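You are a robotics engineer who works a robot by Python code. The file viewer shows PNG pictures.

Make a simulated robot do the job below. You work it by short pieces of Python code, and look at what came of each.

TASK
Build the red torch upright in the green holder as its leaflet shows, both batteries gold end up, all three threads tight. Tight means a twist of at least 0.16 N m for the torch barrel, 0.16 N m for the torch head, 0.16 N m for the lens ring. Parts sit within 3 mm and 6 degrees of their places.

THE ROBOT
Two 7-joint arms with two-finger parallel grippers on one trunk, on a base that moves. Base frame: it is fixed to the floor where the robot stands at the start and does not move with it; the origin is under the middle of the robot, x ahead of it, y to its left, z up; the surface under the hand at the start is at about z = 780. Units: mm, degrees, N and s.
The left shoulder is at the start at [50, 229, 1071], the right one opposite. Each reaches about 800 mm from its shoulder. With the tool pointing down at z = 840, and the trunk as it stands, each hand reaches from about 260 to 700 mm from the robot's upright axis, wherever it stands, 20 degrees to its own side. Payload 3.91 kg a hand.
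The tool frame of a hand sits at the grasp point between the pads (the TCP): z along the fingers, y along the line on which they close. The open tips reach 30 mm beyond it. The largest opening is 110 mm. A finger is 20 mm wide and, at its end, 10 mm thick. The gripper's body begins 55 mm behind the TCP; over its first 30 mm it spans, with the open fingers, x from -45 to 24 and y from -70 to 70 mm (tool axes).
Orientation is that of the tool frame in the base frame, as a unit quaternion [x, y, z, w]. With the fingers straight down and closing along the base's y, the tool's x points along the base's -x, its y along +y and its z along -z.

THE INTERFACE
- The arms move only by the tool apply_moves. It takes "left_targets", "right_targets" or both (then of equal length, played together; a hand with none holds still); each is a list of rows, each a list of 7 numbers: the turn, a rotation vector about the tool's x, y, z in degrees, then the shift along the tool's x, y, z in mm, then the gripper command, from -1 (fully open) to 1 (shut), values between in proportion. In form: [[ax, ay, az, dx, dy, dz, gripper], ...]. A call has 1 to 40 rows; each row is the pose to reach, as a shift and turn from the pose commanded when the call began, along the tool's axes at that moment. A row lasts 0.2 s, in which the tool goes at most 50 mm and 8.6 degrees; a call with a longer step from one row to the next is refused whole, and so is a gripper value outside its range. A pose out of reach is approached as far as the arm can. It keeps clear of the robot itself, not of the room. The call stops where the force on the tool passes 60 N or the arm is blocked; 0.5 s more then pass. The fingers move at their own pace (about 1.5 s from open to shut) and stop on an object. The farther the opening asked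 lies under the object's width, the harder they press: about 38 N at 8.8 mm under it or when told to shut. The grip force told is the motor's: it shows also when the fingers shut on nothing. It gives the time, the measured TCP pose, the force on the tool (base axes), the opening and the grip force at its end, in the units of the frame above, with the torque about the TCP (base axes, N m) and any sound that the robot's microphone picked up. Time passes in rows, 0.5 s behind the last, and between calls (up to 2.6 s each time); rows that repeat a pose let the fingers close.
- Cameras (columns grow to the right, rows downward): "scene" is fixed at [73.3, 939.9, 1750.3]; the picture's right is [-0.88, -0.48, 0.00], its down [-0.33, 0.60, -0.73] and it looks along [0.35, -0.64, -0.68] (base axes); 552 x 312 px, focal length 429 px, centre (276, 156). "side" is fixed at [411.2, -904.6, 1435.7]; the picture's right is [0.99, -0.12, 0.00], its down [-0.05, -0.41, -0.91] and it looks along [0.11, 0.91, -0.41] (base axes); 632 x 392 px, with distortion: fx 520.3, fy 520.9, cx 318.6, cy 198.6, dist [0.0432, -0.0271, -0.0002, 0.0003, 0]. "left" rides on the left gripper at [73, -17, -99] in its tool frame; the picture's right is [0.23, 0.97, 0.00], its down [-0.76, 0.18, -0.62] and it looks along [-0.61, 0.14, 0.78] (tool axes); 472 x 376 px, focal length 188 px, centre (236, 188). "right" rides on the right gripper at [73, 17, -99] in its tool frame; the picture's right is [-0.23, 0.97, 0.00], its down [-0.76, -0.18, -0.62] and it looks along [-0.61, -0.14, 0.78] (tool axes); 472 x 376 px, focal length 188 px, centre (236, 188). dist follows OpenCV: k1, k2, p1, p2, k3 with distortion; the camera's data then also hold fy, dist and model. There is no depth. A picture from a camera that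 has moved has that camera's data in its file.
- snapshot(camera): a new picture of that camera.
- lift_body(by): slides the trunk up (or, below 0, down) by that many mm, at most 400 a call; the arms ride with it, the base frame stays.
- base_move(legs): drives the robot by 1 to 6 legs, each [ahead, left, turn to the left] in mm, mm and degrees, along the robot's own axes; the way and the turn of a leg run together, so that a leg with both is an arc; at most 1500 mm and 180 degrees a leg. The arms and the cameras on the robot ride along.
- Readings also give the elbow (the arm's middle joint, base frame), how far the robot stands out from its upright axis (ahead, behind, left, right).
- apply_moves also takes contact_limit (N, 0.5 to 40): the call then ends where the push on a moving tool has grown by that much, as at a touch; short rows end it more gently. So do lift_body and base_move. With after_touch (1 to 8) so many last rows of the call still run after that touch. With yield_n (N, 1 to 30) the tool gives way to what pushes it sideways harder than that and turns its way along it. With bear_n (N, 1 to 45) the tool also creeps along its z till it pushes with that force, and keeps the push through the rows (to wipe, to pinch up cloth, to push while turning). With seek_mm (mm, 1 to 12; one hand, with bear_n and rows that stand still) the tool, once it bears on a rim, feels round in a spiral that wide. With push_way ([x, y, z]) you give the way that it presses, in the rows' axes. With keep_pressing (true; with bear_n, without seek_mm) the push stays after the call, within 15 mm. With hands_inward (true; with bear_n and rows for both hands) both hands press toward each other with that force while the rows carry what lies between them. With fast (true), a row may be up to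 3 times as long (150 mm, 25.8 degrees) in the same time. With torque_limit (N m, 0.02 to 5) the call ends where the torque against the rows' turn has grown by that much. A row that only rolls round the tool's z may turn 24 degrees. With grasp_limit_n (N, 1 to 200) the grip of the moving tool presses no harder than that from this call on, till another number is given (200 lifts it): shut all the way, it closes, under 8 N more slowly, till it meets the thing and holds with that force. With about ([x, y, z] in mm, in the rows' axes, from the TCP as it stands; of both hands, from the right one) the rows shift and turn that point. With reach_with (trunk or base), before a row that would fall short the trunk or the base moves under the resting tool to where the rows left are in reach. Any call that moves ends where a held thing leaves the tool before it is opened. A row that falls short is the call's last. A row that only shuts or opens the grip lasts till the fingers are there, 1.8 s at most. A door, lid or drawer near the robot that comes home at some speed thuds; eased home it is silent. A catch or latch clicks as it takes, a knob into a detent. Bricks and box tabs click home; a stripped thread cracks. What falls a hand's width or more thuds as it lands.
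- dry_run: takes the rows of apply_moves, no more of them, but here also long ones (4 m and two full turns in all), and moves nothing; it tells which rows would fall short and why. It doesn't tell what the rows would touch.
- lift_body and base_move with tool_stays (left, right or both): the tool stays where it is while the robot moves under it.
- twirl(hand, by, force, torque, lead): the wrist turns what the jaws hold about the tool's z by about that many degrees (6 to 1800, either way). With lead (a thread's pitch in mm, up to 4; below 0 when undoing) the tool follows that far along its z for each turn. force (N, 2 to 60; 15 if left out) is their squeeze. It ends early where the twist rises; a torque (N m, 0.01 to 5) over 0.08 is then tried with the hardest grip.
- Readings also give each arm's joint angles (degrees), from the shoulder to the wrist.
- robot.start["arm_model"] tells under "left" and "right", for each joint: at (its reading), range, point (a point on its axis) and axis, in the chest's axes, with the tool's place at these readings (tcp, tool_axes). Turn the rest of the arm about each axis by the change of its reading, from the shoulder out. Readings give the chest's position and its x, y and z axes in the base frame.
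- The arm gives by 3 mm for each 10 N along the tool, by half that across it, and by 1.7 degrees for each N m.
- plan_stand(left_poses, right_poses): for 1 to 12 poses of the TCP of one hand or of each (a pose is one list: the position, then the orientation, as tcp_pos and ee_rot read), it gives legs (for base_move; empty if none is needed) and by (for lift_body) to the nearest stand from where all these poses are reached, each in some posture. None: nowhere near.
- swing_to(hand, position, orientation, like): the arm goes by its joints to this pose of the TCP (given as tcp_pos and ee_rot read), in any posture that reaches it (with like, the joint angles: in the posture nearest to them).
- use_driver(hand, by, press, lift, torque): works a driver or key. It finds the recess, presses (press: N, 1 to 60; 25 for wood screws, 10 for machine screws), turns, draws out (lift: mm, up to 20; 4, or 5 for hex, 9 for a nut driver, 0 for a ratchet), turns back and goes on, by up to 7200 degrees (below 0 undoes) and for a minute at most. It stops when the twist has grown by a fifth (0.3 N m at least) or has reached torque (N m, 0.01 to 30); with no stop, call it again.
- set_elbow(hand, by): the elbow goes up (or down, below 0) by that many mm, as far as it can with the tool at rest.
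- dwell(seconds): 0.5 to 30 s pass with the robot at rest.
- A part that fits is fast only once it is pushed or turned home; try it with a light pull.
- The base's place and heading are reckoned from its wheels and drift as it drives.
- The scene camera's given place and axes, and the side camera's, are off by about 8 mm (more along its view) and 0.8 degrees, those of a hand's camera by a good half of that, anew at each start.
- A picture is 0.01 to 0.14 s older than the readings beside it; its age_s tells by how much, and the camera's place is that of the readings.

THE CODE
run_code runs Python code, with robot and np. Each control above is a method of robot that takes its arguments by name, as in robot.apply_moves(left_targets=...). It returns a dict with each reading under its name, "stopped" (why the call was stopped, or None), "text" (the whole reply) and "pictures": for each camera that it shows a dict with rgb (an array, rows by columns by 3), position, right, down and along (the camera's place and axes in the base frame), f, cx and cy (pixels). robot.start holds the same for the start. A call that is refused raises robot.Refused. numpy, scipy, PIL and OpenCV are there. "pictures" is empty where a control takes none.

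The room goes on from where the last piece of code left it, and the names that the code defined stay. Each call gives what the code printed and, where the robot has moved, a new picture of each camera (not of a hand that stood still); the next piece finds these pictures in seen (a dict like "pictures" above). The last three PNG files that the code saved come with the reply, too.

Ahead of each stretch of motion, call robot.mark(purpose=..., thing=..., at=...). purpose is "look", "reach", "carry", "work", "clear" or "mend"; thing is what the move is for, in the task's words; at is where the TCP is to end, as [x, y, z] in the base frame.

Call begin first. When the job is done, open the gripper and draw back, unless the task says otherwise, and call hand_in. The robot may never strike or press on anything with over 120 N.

Request:
begin()

```text
The code runs in /workdir/runs/start0.
time_s: 0.0
left_tcp_pos: [308.2, 279.4, 1101.2]
left_ee_rot: [0.0, 1.0, 0.0, 0.0]
left_force: [0.3, -0.8, -0.3]
left_moment: [0.0, 0.02, 0.01]
left_opening: 110.0
left_finger_force: 0.0
left_joint angles: [-7.4, 123.2, 38.8, 119.3, -47.0, 95.7, -134.6]
left_elbow: [87.9, 480.7, 1249.9]
right_tcp_pos: [415.0, -36.5, 1046.0]
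right_ee_rot: [0.0, 1.0, 0.0, 0.0]
right_force: [0.7, 0.6, -0.9]
right_moment: [-0.01, 0.02, 0.0]
right_opening: 109.9
right_finger_force: 0.1
right_joint angles: [99.2, 18.0, -71.1, 94.2, -79.0, 110.8, -100.3]
right_elbow: [345.7, -306.7, 1125.4]
trunk travel left (down, up): [-291.0, 212.0]
robot x, y, heading: [-0.0, -0.5, -0.1]
stands out: [460.0, 295.0, 555.0, 371.0]
chest position: [-0.2, -0.8, 1071.2]
chest axes: [[1.0, 0.0, 0.0], [0.0, 1.0, 0.0], [0.0, 0.0, 1.0]]
at 0 s; pictures: scene, right, left, side
```

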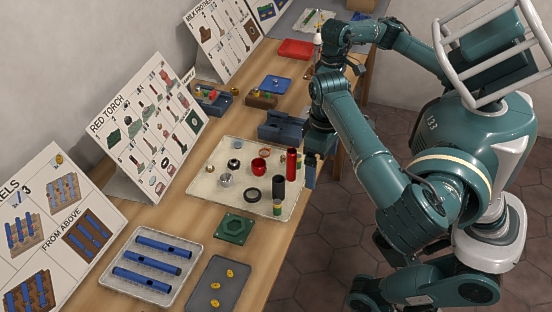

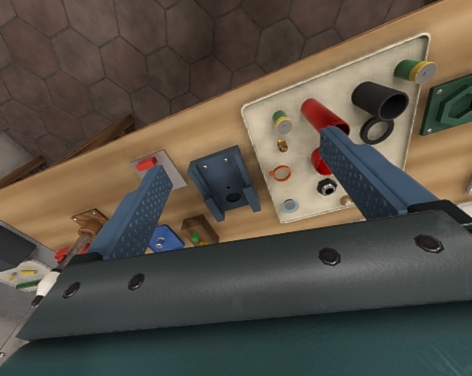

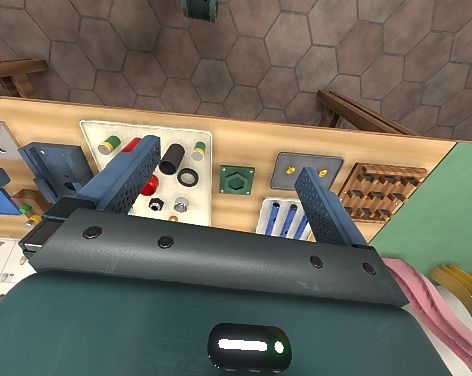

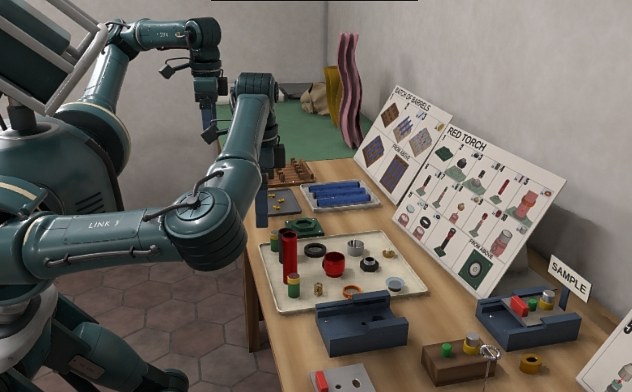

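```python
from PIL import Image
import cv2
print(robot.start.keys())
P=robot.start['pictures']
for k,p in P.items():
    print(k,{a:(b if a!='rgb' else b.shape) for a,b in p.items()})
def crop(p,box,s,name):
    im=Image.fromarray(np.asarray(p['rgb'] if isinstance(p,dict) else p).astype(np.uint8)).crop(box)
    im=im.resize((int(im.width*s),int(im.height*s)),Image.LANCZOS); im.save(name)
crop(P['side'],(385,115,575,305),6,'a.png')
crop(P['scene'],(75,45,215,210),7,'b.png')
crop(P['side'],(250,205,440,325),6,'c.png')
print(robot.start['arm_model'])
```

```text
dict_keys(['stopped', 'text', 'time_s', 'left_tcp_pos', 'left_ee_rot', 'left_force', 'left_moment', 'left_opening', 'left_finger_force', 'left_joint angles', 'left_elbow', 'right_tcp_pos', 'right_ee_rot', 'right_force', 'right_moment', 'right_opening', 'right_finger_force', 'right_joint angles', 'right_elbow', 'trunk travel left (down, up)', 'robot x, y, heading', 'stands out', 'chest position', 'chest axes', 'pictures', 'arm_model'])
scene {'position': array([  73.3,  939.9, 1750.3]), 'right': array([-0.8768, -0.4809,  0.    ]), 'down': array([-0.3282,  0.5983, -0.7309]), 'along': array([ 0.3515, -0.6409, -0.6824]), 'f': 428.6, 'cx': 276.0, 'cy': 156.0, 'age_s': 0.017, 'rgb': (312, 552, 3)}
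right {'position': array([ 342. ,  -18.6, 1144.6]), 'right': array([ 2.279e-01,  9.737e-01, -4.000e-04]), 'down': array([ 0.7608, -0.1778,  0.6242]), 'along': array([ 0.6077, -0.1426, -0.7812]), 'f': 188.3, 'cx': 236.0, 'cy': 188.0, 'age_s': 0.02, 'rgb': (376, 472, 3)}
left {'position': array([ 235.5,  262.3, 1200.5]), 'right': array([-2.264e-01,  9.741e-01,  6.000e-04]), 'down': array([0.7621, 0.1767, 0.6228]), 'along': array([ 0.6065,  0.1415, -0.7824]), 'f': 188.3, 'cx': 236.0, 'cy': 188.0, 'age_s': 0.025, 'rgb': (376, 472, 3)}
side {'position': array([ 411.2, -904.6, 1435.7]), 'right': array([ 0.9923, -0.1237,  0.    ]), 'down': array([-0.0505, -0.4055, -0.9127]), 'along': array([ 0.1129,  0.9057, -0.4087]), 'f': 520.3, 'cx': 318.6, 'cy': 198.6, 'fy': 520.9, 'dist': array([ 0.0432, -0.0271, -0.0002,  0.0003,  0.    ]), 'model': 'radial', 'age_s': 0.035, 'rgb': (392, 632, 3)}
{'left': {'at': [-7.42, 123.2, 38.76, 119.29, -46.98, 95.71, -134.64], 'range': [[-66.0, 170.0], [-23.0, 147.0], [-147.0, 147.0], [2.0, 144.0], [-164.0, 164.0], [-115.0, 115.0], [-172.0, 172.0]], 'point': [[50.0, 164.6, 0.0], [50.0, 229.0, 0.0], [56.6, 306.8, 50.5], [88.7, 481.5, 176.7], [165.3, 424.8, 199.8], [307.9, 280.3, 220.2], [307.8, 280.3, 165.2]], 'axis': [[0.0, -1.0, 0.0], [0.9916, 0.0, -0.1292], [-0.0707, -0.8368, -0.543], [0.5365, 0.427, -0.7279], [-0.6988, 0.7083, -0.0996], [0.7119, 0.7023, -0.0006], [0.0004, 0.0005, 1.0]], 'slides': [False, False, False, False, False, False, False], 'tcp': [307.8, 280.2, 30.2], 'tool_axes': [[-1.0, 0.0005, 0.0004], [0.0005, 1.0, -0.0005], [-0.0004, -0.0005, -1.0]]}, 'right': {'at': [99.2, 17.97, -71.05, 94.18, -79.0, 110.8, -100.29], 'range': [[-66.0, 170.0], [-23.0, 147.0], [-147.0, 147.0], [2.0, 144.0], [-164.0, 164.0], [-115.0, 115.0], [-172.0, 172.0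]], 'point': [[50.0, -164.6, 0.0], [50.0, -229.0, 0.0], [137.3, -257.7, 14.1], [345.8, -306.6, 54.5], [380.9, -223.2, 92.2], [415.0, -35.5, 164.6], [415.0, -35.5, 109.6]], 'axis': [[0.0, -1.0, 0.0], [0.1599, 0.0, -0.9871], [0.939, -0.3085, 0.1521], [-0.2501, -0.3089, 0.9176], [0.1671, 0.9198, 0.3551], [-0.9839, 0.1787, 0.0], [0.0, 0.0, -1.0]], 'slides': [False, False, False, False, False, False, False], 'tcp': [415.0, -35.5, -25.4], 'tool_axes': [[-1.0, 0.0001, 0.0], [0.0001, 1.0, 0.0], [0.0, 0.0, -1.0]]}}
at 0 s; pictures: a.png, b.png, c.png
```

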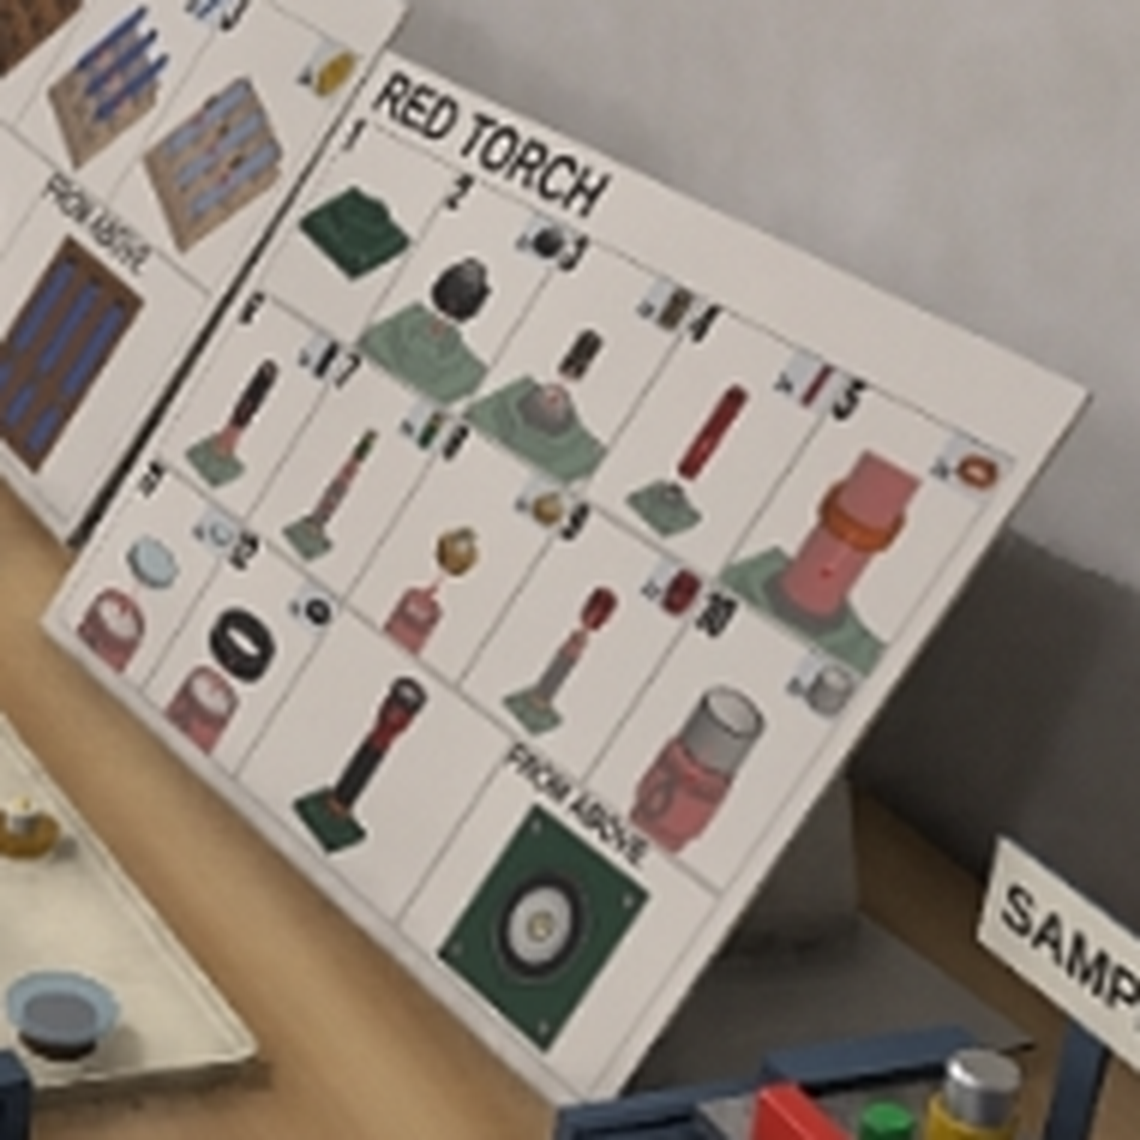

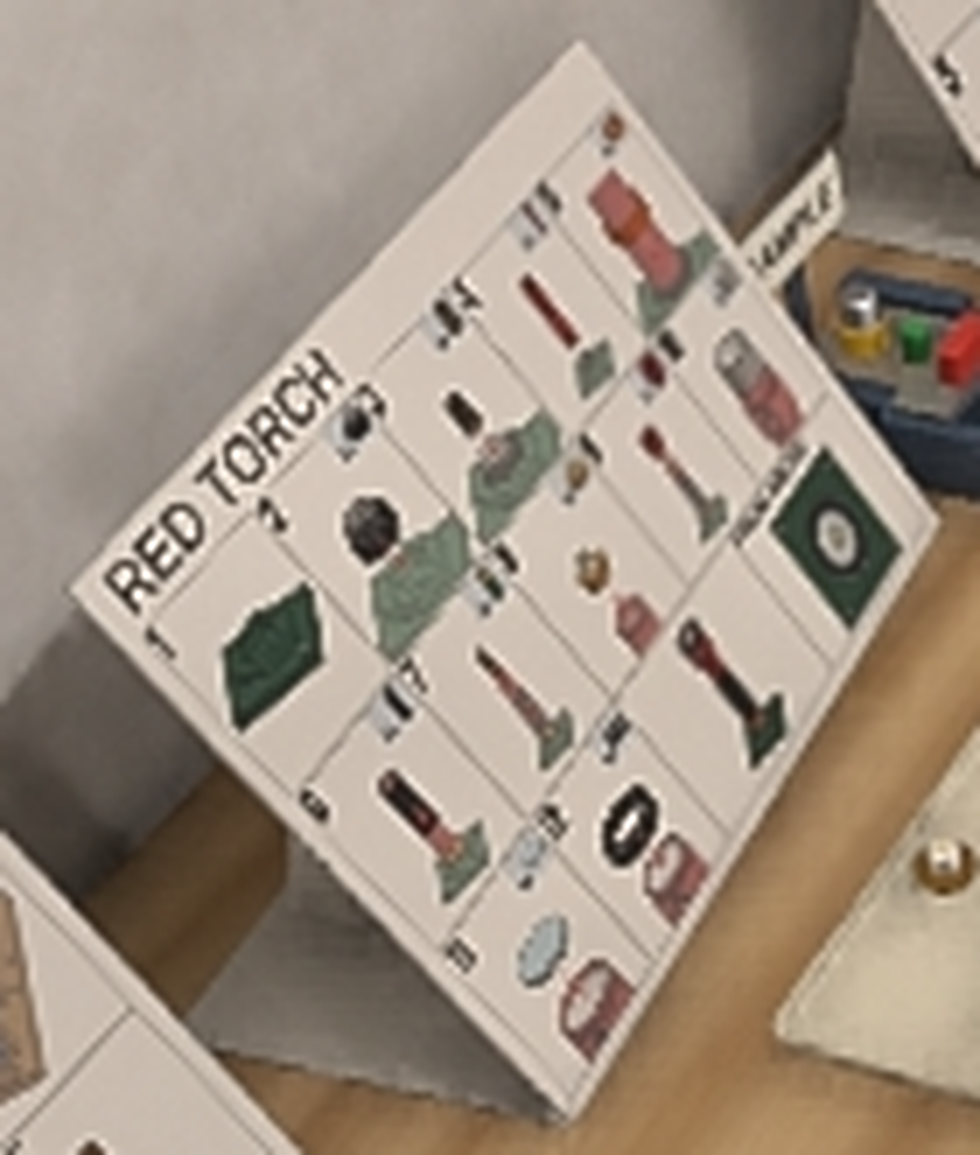

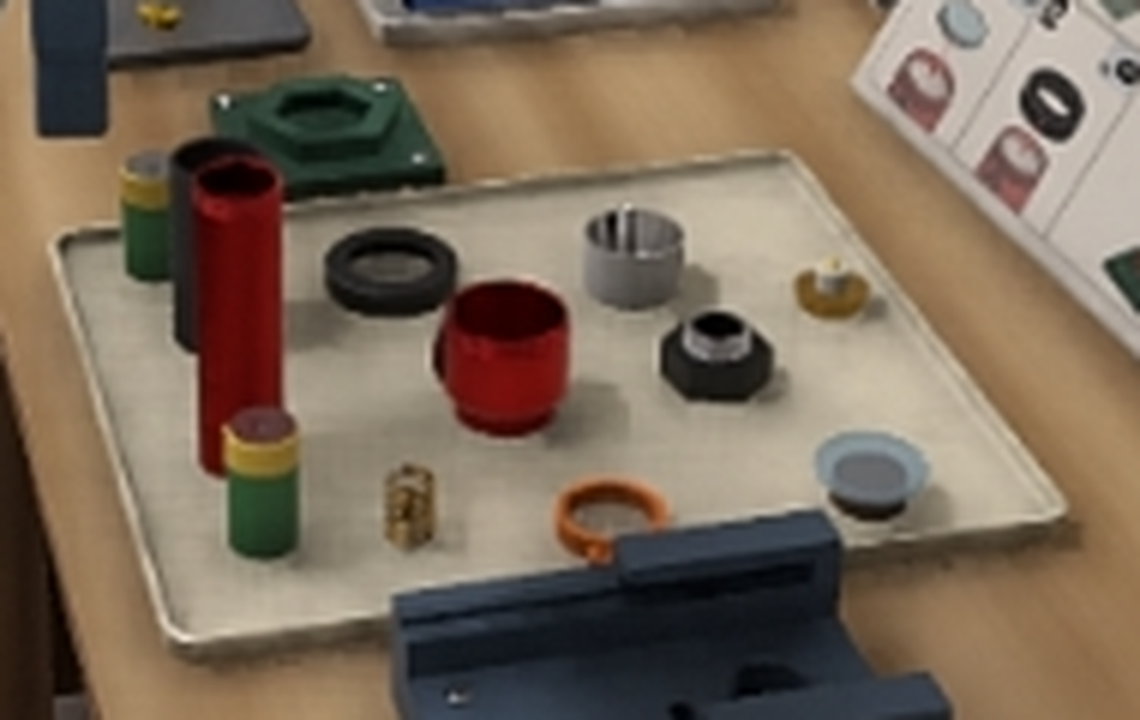

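```python
def snap(cam,n=1):
    acc=None
    for i in range(n):
        r=robot.snapshot(camera=cam)
        p=r['pictures'][cam]
        acc=p['rgb'].astype(np.float32) if acc is None else acc+p['rgb']
    p=dict(p); p['rgb']=np.clip(acc/n+0.5,0,255).astype(np.uint8); p['f32']=acc/n
    return p
S0={c:snap(c,8) for c in ['scene','side','left','right']}
r=robot.snapshot(camera='side'); print(r['text'])
def rect(p,pts,size,name):
    H=cv2.getPerspectiveTransform(np.float32(pts),np.float32([[0,0],[size[0],0],[size[0],size[1]],[0,size[1]]]))
    im=cv2.warpPerspective(p['rgb'],H,size,flags=cv2.INTER_LANCZOS4)
    Image.fromarray(im).save(name)
rect(S0['side'],[(385+385/6,115+55/6),(385+1090/6,115+392/6),(385+595/6,115+1135/6),(385+42/6,115+622/6)],(1400,1100),'a.png')
rect(S0['scene'],[(75+68/7,45+590/7),(75+580/7,45+40/7),(75+940/7,45+520/7),(75+570/7,45+1122/7)],(1400,1100),'b.png')
crop(S0['scene'],(175,125,325,255),8,'c.png')
```

```text
taken
at 0 s; pictures: a.png, b.png, c.png
```

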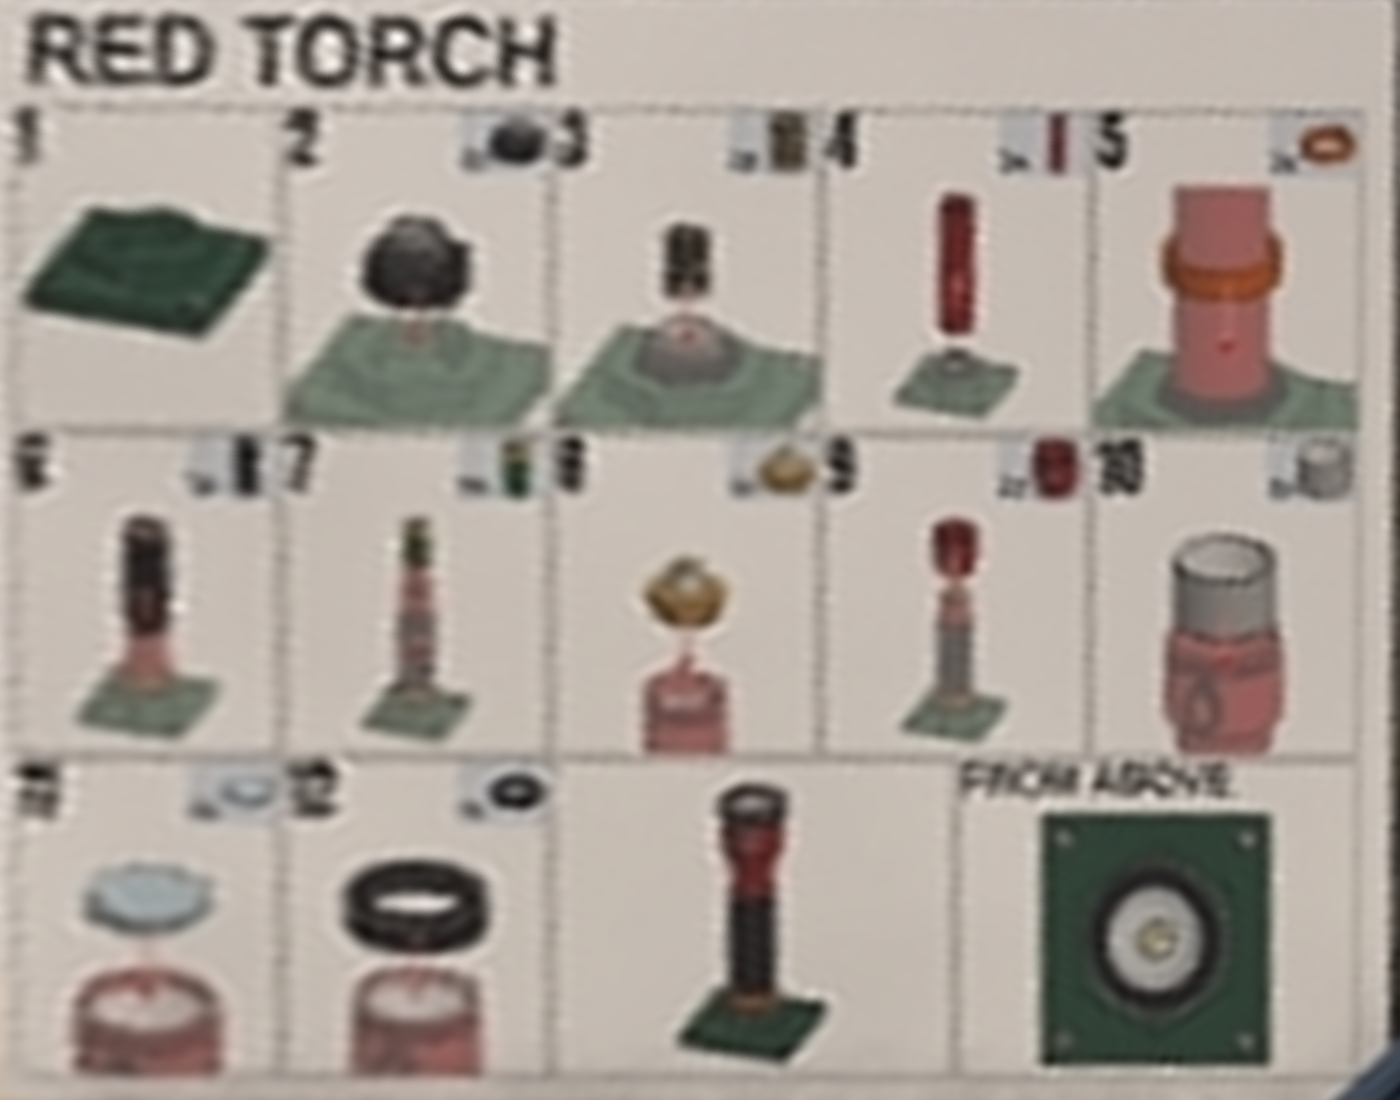

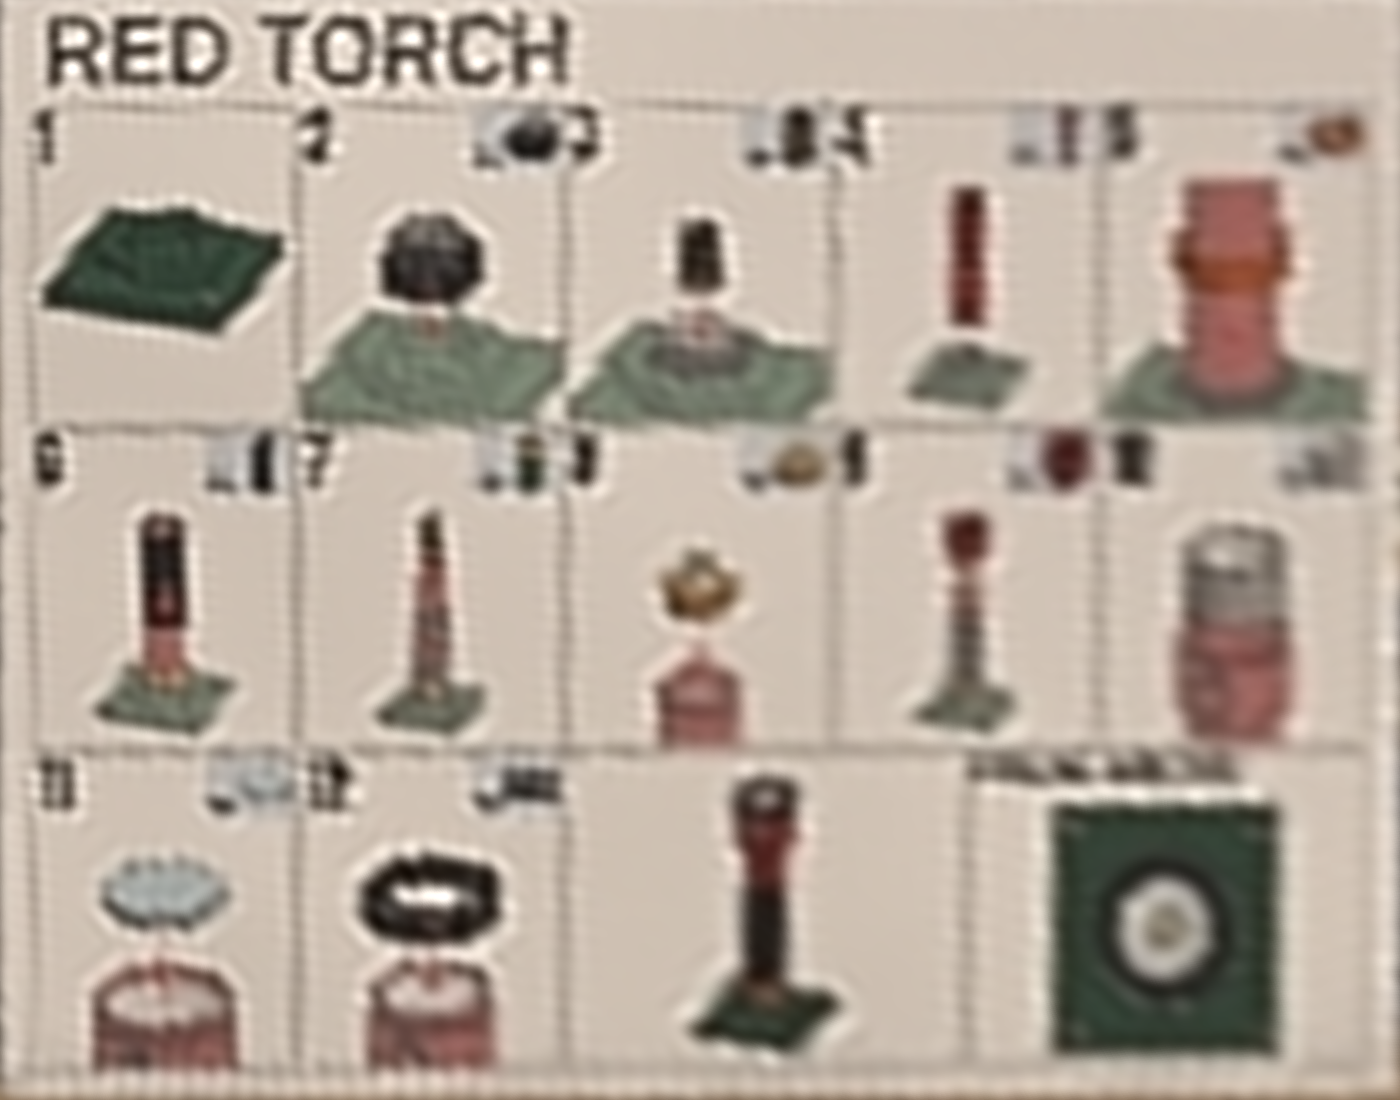

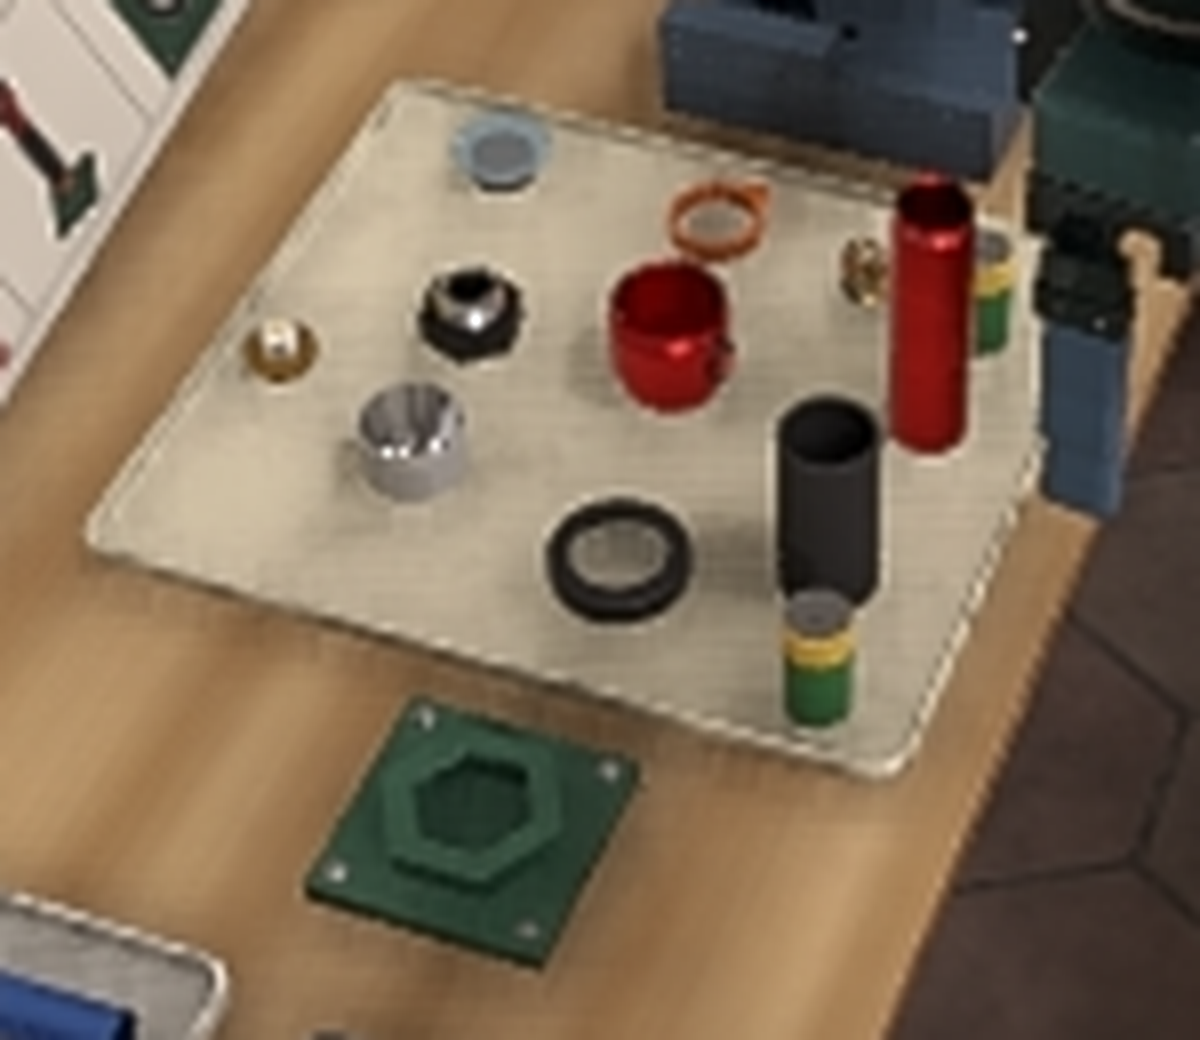

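```python
from PIL import ImageDraw
def gcrop(p,box,s,name,step=10,marks=None,gamma=1.0,lines=None):
    a=np.asarray(p['rgb'] if isinstance(p,dict) else p).astype(np.float32)
    a=(255*(a/255)**gamma).astype(np.uint8)
    im=Image.fromarray(a).crop(box)
    im=im.resize((int(im.width*s),int(im.height*s)),Image.BICUBIC)
    d=ImageDraw.Draw(im)
    # coordinates: continuous, pixel i covers [i,i+1]
    if step:
      for x in range((box[0]//step+1)*step,box[2],step):
        X=(x-box[0])*s; d.line([X,0,X,8],fill='white'); d.text((X+2,8),str(x),fill='yellow')
      for y in range((box[1]//step+1)*step,box[3],step):
        Y=(y-box[1])*s; d.line([0,Y,8,Y],fill='white'); d.text((10,Y-4),str(y),fill='yellow')
    if marks is not None:
        for m in marks:
            X=(m[0]-box[0])*s;Y=(m[1]-box[1])*s
            d.line([X-4,Y,X+4,Y],fill='cyan');d.line([X,Y-4,X,Y+4],fill='cyan')
    if lines is not None:
        for L in lines:
            d.line([((m[0]-box[0])*s,(m[1]-box[1])*s) for m in L],fill='cyan')
    if name: im.save(name)
    return im
gcrop(S0['right'],(235,25,472,230),6,'a.png')
gcrop(S0['left'],(75,110,275,235),7,'b.png')
gcrop(S0['side'],(255,210,435,320),8,'c.png')
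```

```text
at 0 s; pictures: a.png, b.png, c.png
```

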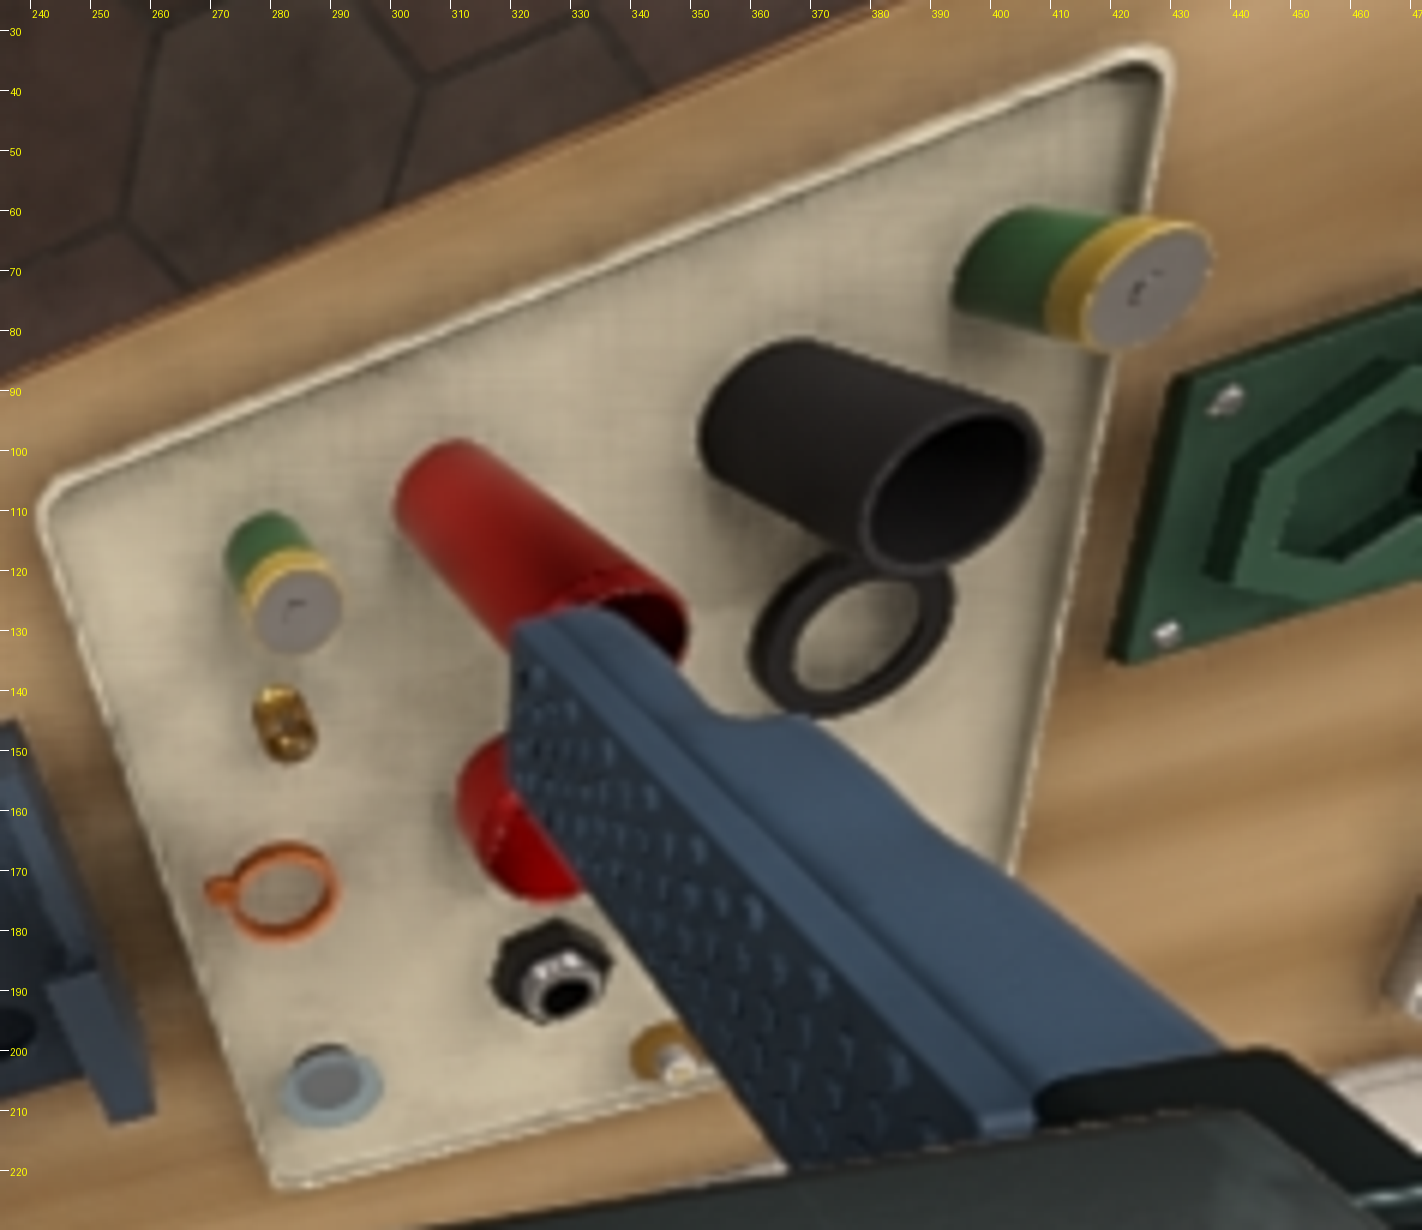

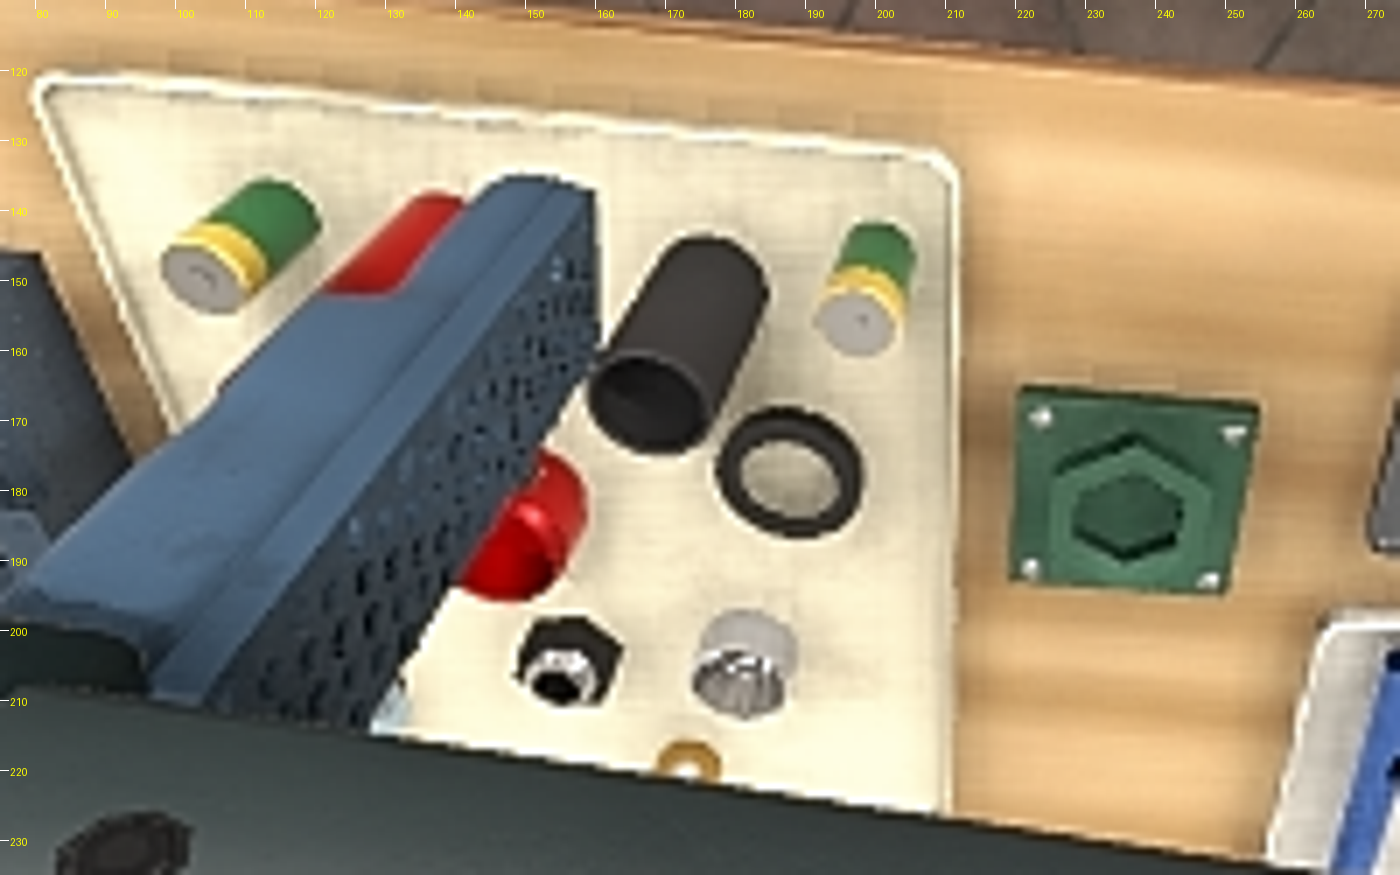

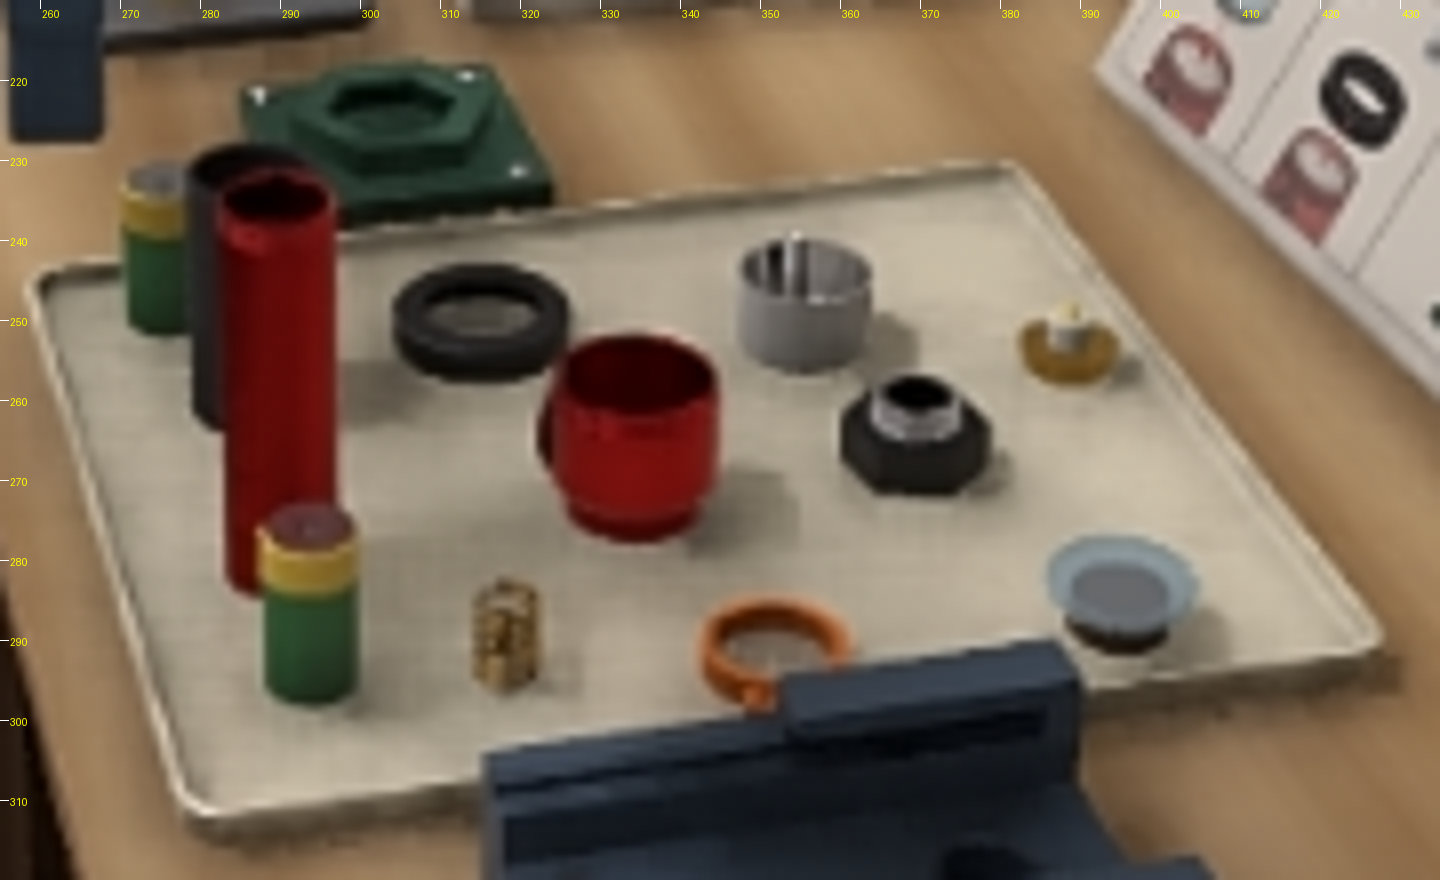

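```python
from scipy.spatial.transform import Rotation as Rot
from scipy.optimize import least_squares
def cv(box,s,d): return {k:(box[0]+v[0]/s,box[1]+v[1]/s) for k,v in d.items()}
OBS0={
'right':cv((235,25),6,dict(batA=(294,610),batB=(1148,285),sleeve=(951,489),oring=(284,893),lens=(331,1086),cap=(565,994),lring=(857,636),sNL=(1228,400),sFL=(1168,633),spring=(291,738),bulb=(681,1072))),
'left':cv((75,110),7,dict(batA=(205,278),batB=(857,324),sleeve=(650,403),lring=(788,476),cap=(556,686),refl=(739,682),sNL=(1041,415),sNH=(1234,433),sFL=(1031,568),sFH=(1210,581),hex=(1129,514))),
'side':cv((255,210),8,dict(batA=(309,525),batB=(162,181),barrel=(276,195),sleeve=(248,168),lring=(481,305),head=(636,372),refl=(806,270),cap=(916,394),bulb=(1070,308),lens=(1122,577),oring=(775,640),spring=(507,598),sNH=(259,95),sFH=(467,76),sFL=(519,171),hex=(392,103))),
'scene':cv((175,125),8,dict(batA=(985,246),batB=(818,610),barrel=(934,203),sleeve=(828,431),lring=(619,551),head=(669,299),refl=(411,419),cap=(473,287),bulb=(279,330),lens=(502,148),oring=(716,217),sFL=(427,718),sNL=(610,769),sFH=(336,873),sNH=(528,929),hex=(472,803)))}
def camR(p):
    M=np.array([p['right'],p['down'],p['along']]).T
    u,_,vt=np.linalg.svd(M); return u@vt
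def pose(p,e):
    R=camR(p); return np.array(p['position'])+R@e[:3], R@Rot.from_rotvec(np.radians(e[3:6])).as_matrix()
def proj(p,X,e):
    t,R=pose(p,e); c=(np.atleast_2d(X)-t)@R
    x=c[:,0]/c[:,2];y=c[:,1]/c[:,2]
    if 'dist' in p:
        k1,k2,p1,p2,k3=p['dist'];r2=x*x+y*y;k=1+k1*r2+k2*r2*r2
        x,y=x*k+2*p1*x*y+p2*(r2+2*x*x),y*k+p1*(r2+2*y*y)+2*p2*x*y
    return np.stack([p['f']*x+p['cx'],p.get('fy',p['f'])*y+p['cy']],1)
def ray(p,uv,e):
    t,R=pose(p,e)
    x=(uv[0]-p['cx'])/p['f'];y=(uv[1]-p['cy'])/p.get('fy',p['f'])
    if 'dist' in p:
        x,y=cv2.undistortPoints(np.array([[[x,y]]],float),np.eye(3),np.array(p['dist']))[0,0]
    d=R@np.array([x,y,1]); return t,d/np.linalg.norm(d)
def onz(p,uv,z,e):
    t,d=ray(p,uv,e); return t+d*(z-t[2])/d[2]
cams=['scene','side','left','right']
names=sorted({k for o in OBS0.values() for k in o})
X0=np.array([onz(S0['side'] if n in OBS0['side'] else S0['scene'],OBS0['side'].get(n,OBS0['scene'].get(n)),810,np.zeros(6)) for n in names])
SIG={'scene':np.array([5,5,8,.5,.5,.5]),'side':np.array([5,5,8,.5,.5,.5]),'left':np.array([2.5,2.5,4,.3,.3,.3]),'right':np.array([2.5,2.5,4,.3,.3,.3])}
def res(v):
    E=v[:24].reshape(4,6);X=v[24:].reshape(-1,3);r=[]
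    for i,c in enumerate(cams):
        for n,uv in OBS0[c].items(): r+=list((proj(S0[c],X[names.index(n)],E[i])[0]-uv)/0.35)
        r+=list(E[i]/SIG[c])
    zs=[X[names.index(n)][2] for n in ['sNL','sNH','sFL','sFH']]
    r+=list((np.array(zs)-np.mean(zs))/0.1); r.append((X[names.index('batA')][2]-X[names.index('batB')][2])/0.1)
    return np.array(r)
sol=least_squares(res,np.r_[np.zeros(24),X0.ravel()])
E={c:sol.x[6*i:6*i+6] for i,c in enumerate(cams)}
C=np.linalg.inv(sol.jac.T@sol.jac); sd=np.sqrt(np.diag(C))
np.set_printoptions(precision=2,suppress=True,linewidth=150)
print(sol.cost*2,len(sol.fun)-len(sol.x)); print(E)
PT={}
for i,n in enumerate(names): PT[n]=sol.x[24+3*i:27+3*i]; print(n,PT[n],sd[24+3*i:27+3*i])
```

```text
40.44613975668739 62
{'scene': array([ 4.02, -3.9 ,  1.72,  0.23,  0.46,  0.87]), 'side': array([ 1.84,  1.38,  3.95, -0.13, -0.05, -0.47]), 'left': array([ 2.12, -0.92, -6.72,  0.22,  0.08, -0.09]), 'right': array([ 0.14,  1.21,  7.75, -0.08, -0.37,  0.13])}
barrel [473.07  84.11 904.11] [2.52 2.41 2.95]
batA [477.12  29.05 834.92] [2.56 2.14 3.12]
batB [446.54 226.53 834.91] [2.55 2.2  3.12]
bulb [718.24 171.17 804.78] [3.49 2.48 3.56]
cap [659.74 120.   809.92] [3.21 2.33 3.43]
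head [575.42 106.95 829.48] [2.91 2.44 3.31]
hex [526.54 334.11 801.52] [2.95 2.52 3.51]
lens [698.92  33.45 800.41] [3.37 2.47 3.51]
lring [542.24 204.76 796.81] [2.86 2.26 3.41]
oring [601.35  23.43 793.89] [3.01 2.35 3.44]
refl [641.06 193.86 810.14] [3.2  2.4  3.46]
sFH [557.23 375.04 791.76] [3.09 2.68 3.46]
sFL [566.68 302.74 791.77] [3.02 2.48 3.46]
sNH [485.64 364.96 791.78] [2.85 2.59 3.46]
sNL [495.7  292.93 791.77] [2.79 2.39 3.46]
sleeve [470.41 172.38 866.08] [2.53 2.07 3.03]
spring [529.63  28.63 809.21] [2.76 2.27 3.33]
at 0 s; pictures: none, as the robot has not moved
```

```python
R0=Rot.from_quat([0,1,0,0])
def ori(yaw=0,tilt=0):
    # tilt>0: fingers point forward (away from camera side)
    return Rot.from_euler('z',yaw,degrees=True)*Rot.from_euler('y',-tilt,degrees=True)*R0
print(ori(0,30).as_matrix())
def ps(p,yaw=0,tilt=0): return list(map(float,p))+list(map(float,ori(yaw,tilt).as_quat()))
poses=[ps([660,120,820]),ps([530,29,825]),ps([473,84,900]),ps([718,171,817]),ps([699,33,822]),ps([446,226,850]),ps([526,334,830]),ps([526,334,1020]),ps([718,171,950]),ps([699,33,950])]
r=robot.plan_stand(left_poses=poses); print(r)
for p in poses: print(p[:3],robot.plan_stand(left_poses=[p])['text'])
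def tool_pose(r,h='left'): return np.array(r[h+'_tcp_pos']),Rot.from_quat(r[h+'_ee_rot'])
t,R=tool_pose(robot.start)
def fingers(op):
    L=[]
    for s in(-1,1):
        L.append(np.array([[10,s*op/2,-30],[10,s*op/2,30],[-10,s*op/2,30],[-10,s*op/2,-30]]))
        L.append(np.array([[10,s*op/2,30],[10,s*(op/2+10),30],[10,s*(op/2+10),0]]))
    return L
gcrop(S0['left'],(40,110,400,270),4,'a.png',lines=[proj(S0['left'],t+R.apply(L),np.zeros(6)) for L in fingers(110)],step=20)
gcrop(S0['left'],(40,110,400,270),4,'b.png',lines=[proj(S0['left'],t+R.apply(L),E['left']) for L in fingers(110)],step=20)
t,R=tool_pose(robot.start,'right')
gcrop(S0['right'],(70,110,430,270),4,'c.png',lines=[proj(S0['right'],t+R.apply(L),np.zeros(6)) for L in fingers(110)],step=20)
```

```text
[[-0.87  0.    0.5 ]
 [ 0.    1.    0.  ]
 [-0.5   0.   -0.87]]
{'stopped': None, 'text': 'legs: [[225.0, -150.0, 0.0]]\nby: -100.0', 'legs': [[225.0, -150.0, 0.0]], 'by': -100.0, 'pictures': {}}
[660.0, 120.0, 820.0] legs: [[150.0, 0.0, 0.0]]
by: 0.0
[530.0, 29.0, 825.0] legs: [[0.0, 0.0, -15.0]]
by: 0.0
[473.0, 84.0, 900.0] legs: []
by: 0.0
[718.0, 171.0, 817.0] legs: [[225.0, 0.0, 0.0]]
by: 0.0
[699.0, 33.0, 822.0] legs: [[225.0, 0.0, 0.0]]
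by: 0.0
[446.0, 226.0, 850.0] legs: []
by: 0.0
[526.0, 334.0, 830.0] legs: []
by: 0.0
[526.0, 334.0, 1020.0] legs: []
by: 100.0
[718.0, 171.0, 950.0] legs: [[225.0, 0.0, 0.0]]
by: 0.0
[699.0, 33.0, 950.0] legs: [[225.0, -75.0, 0.0]]
by: 0.0
at 0 s; pictures: scene, side, a.png, b.png, c.png
```

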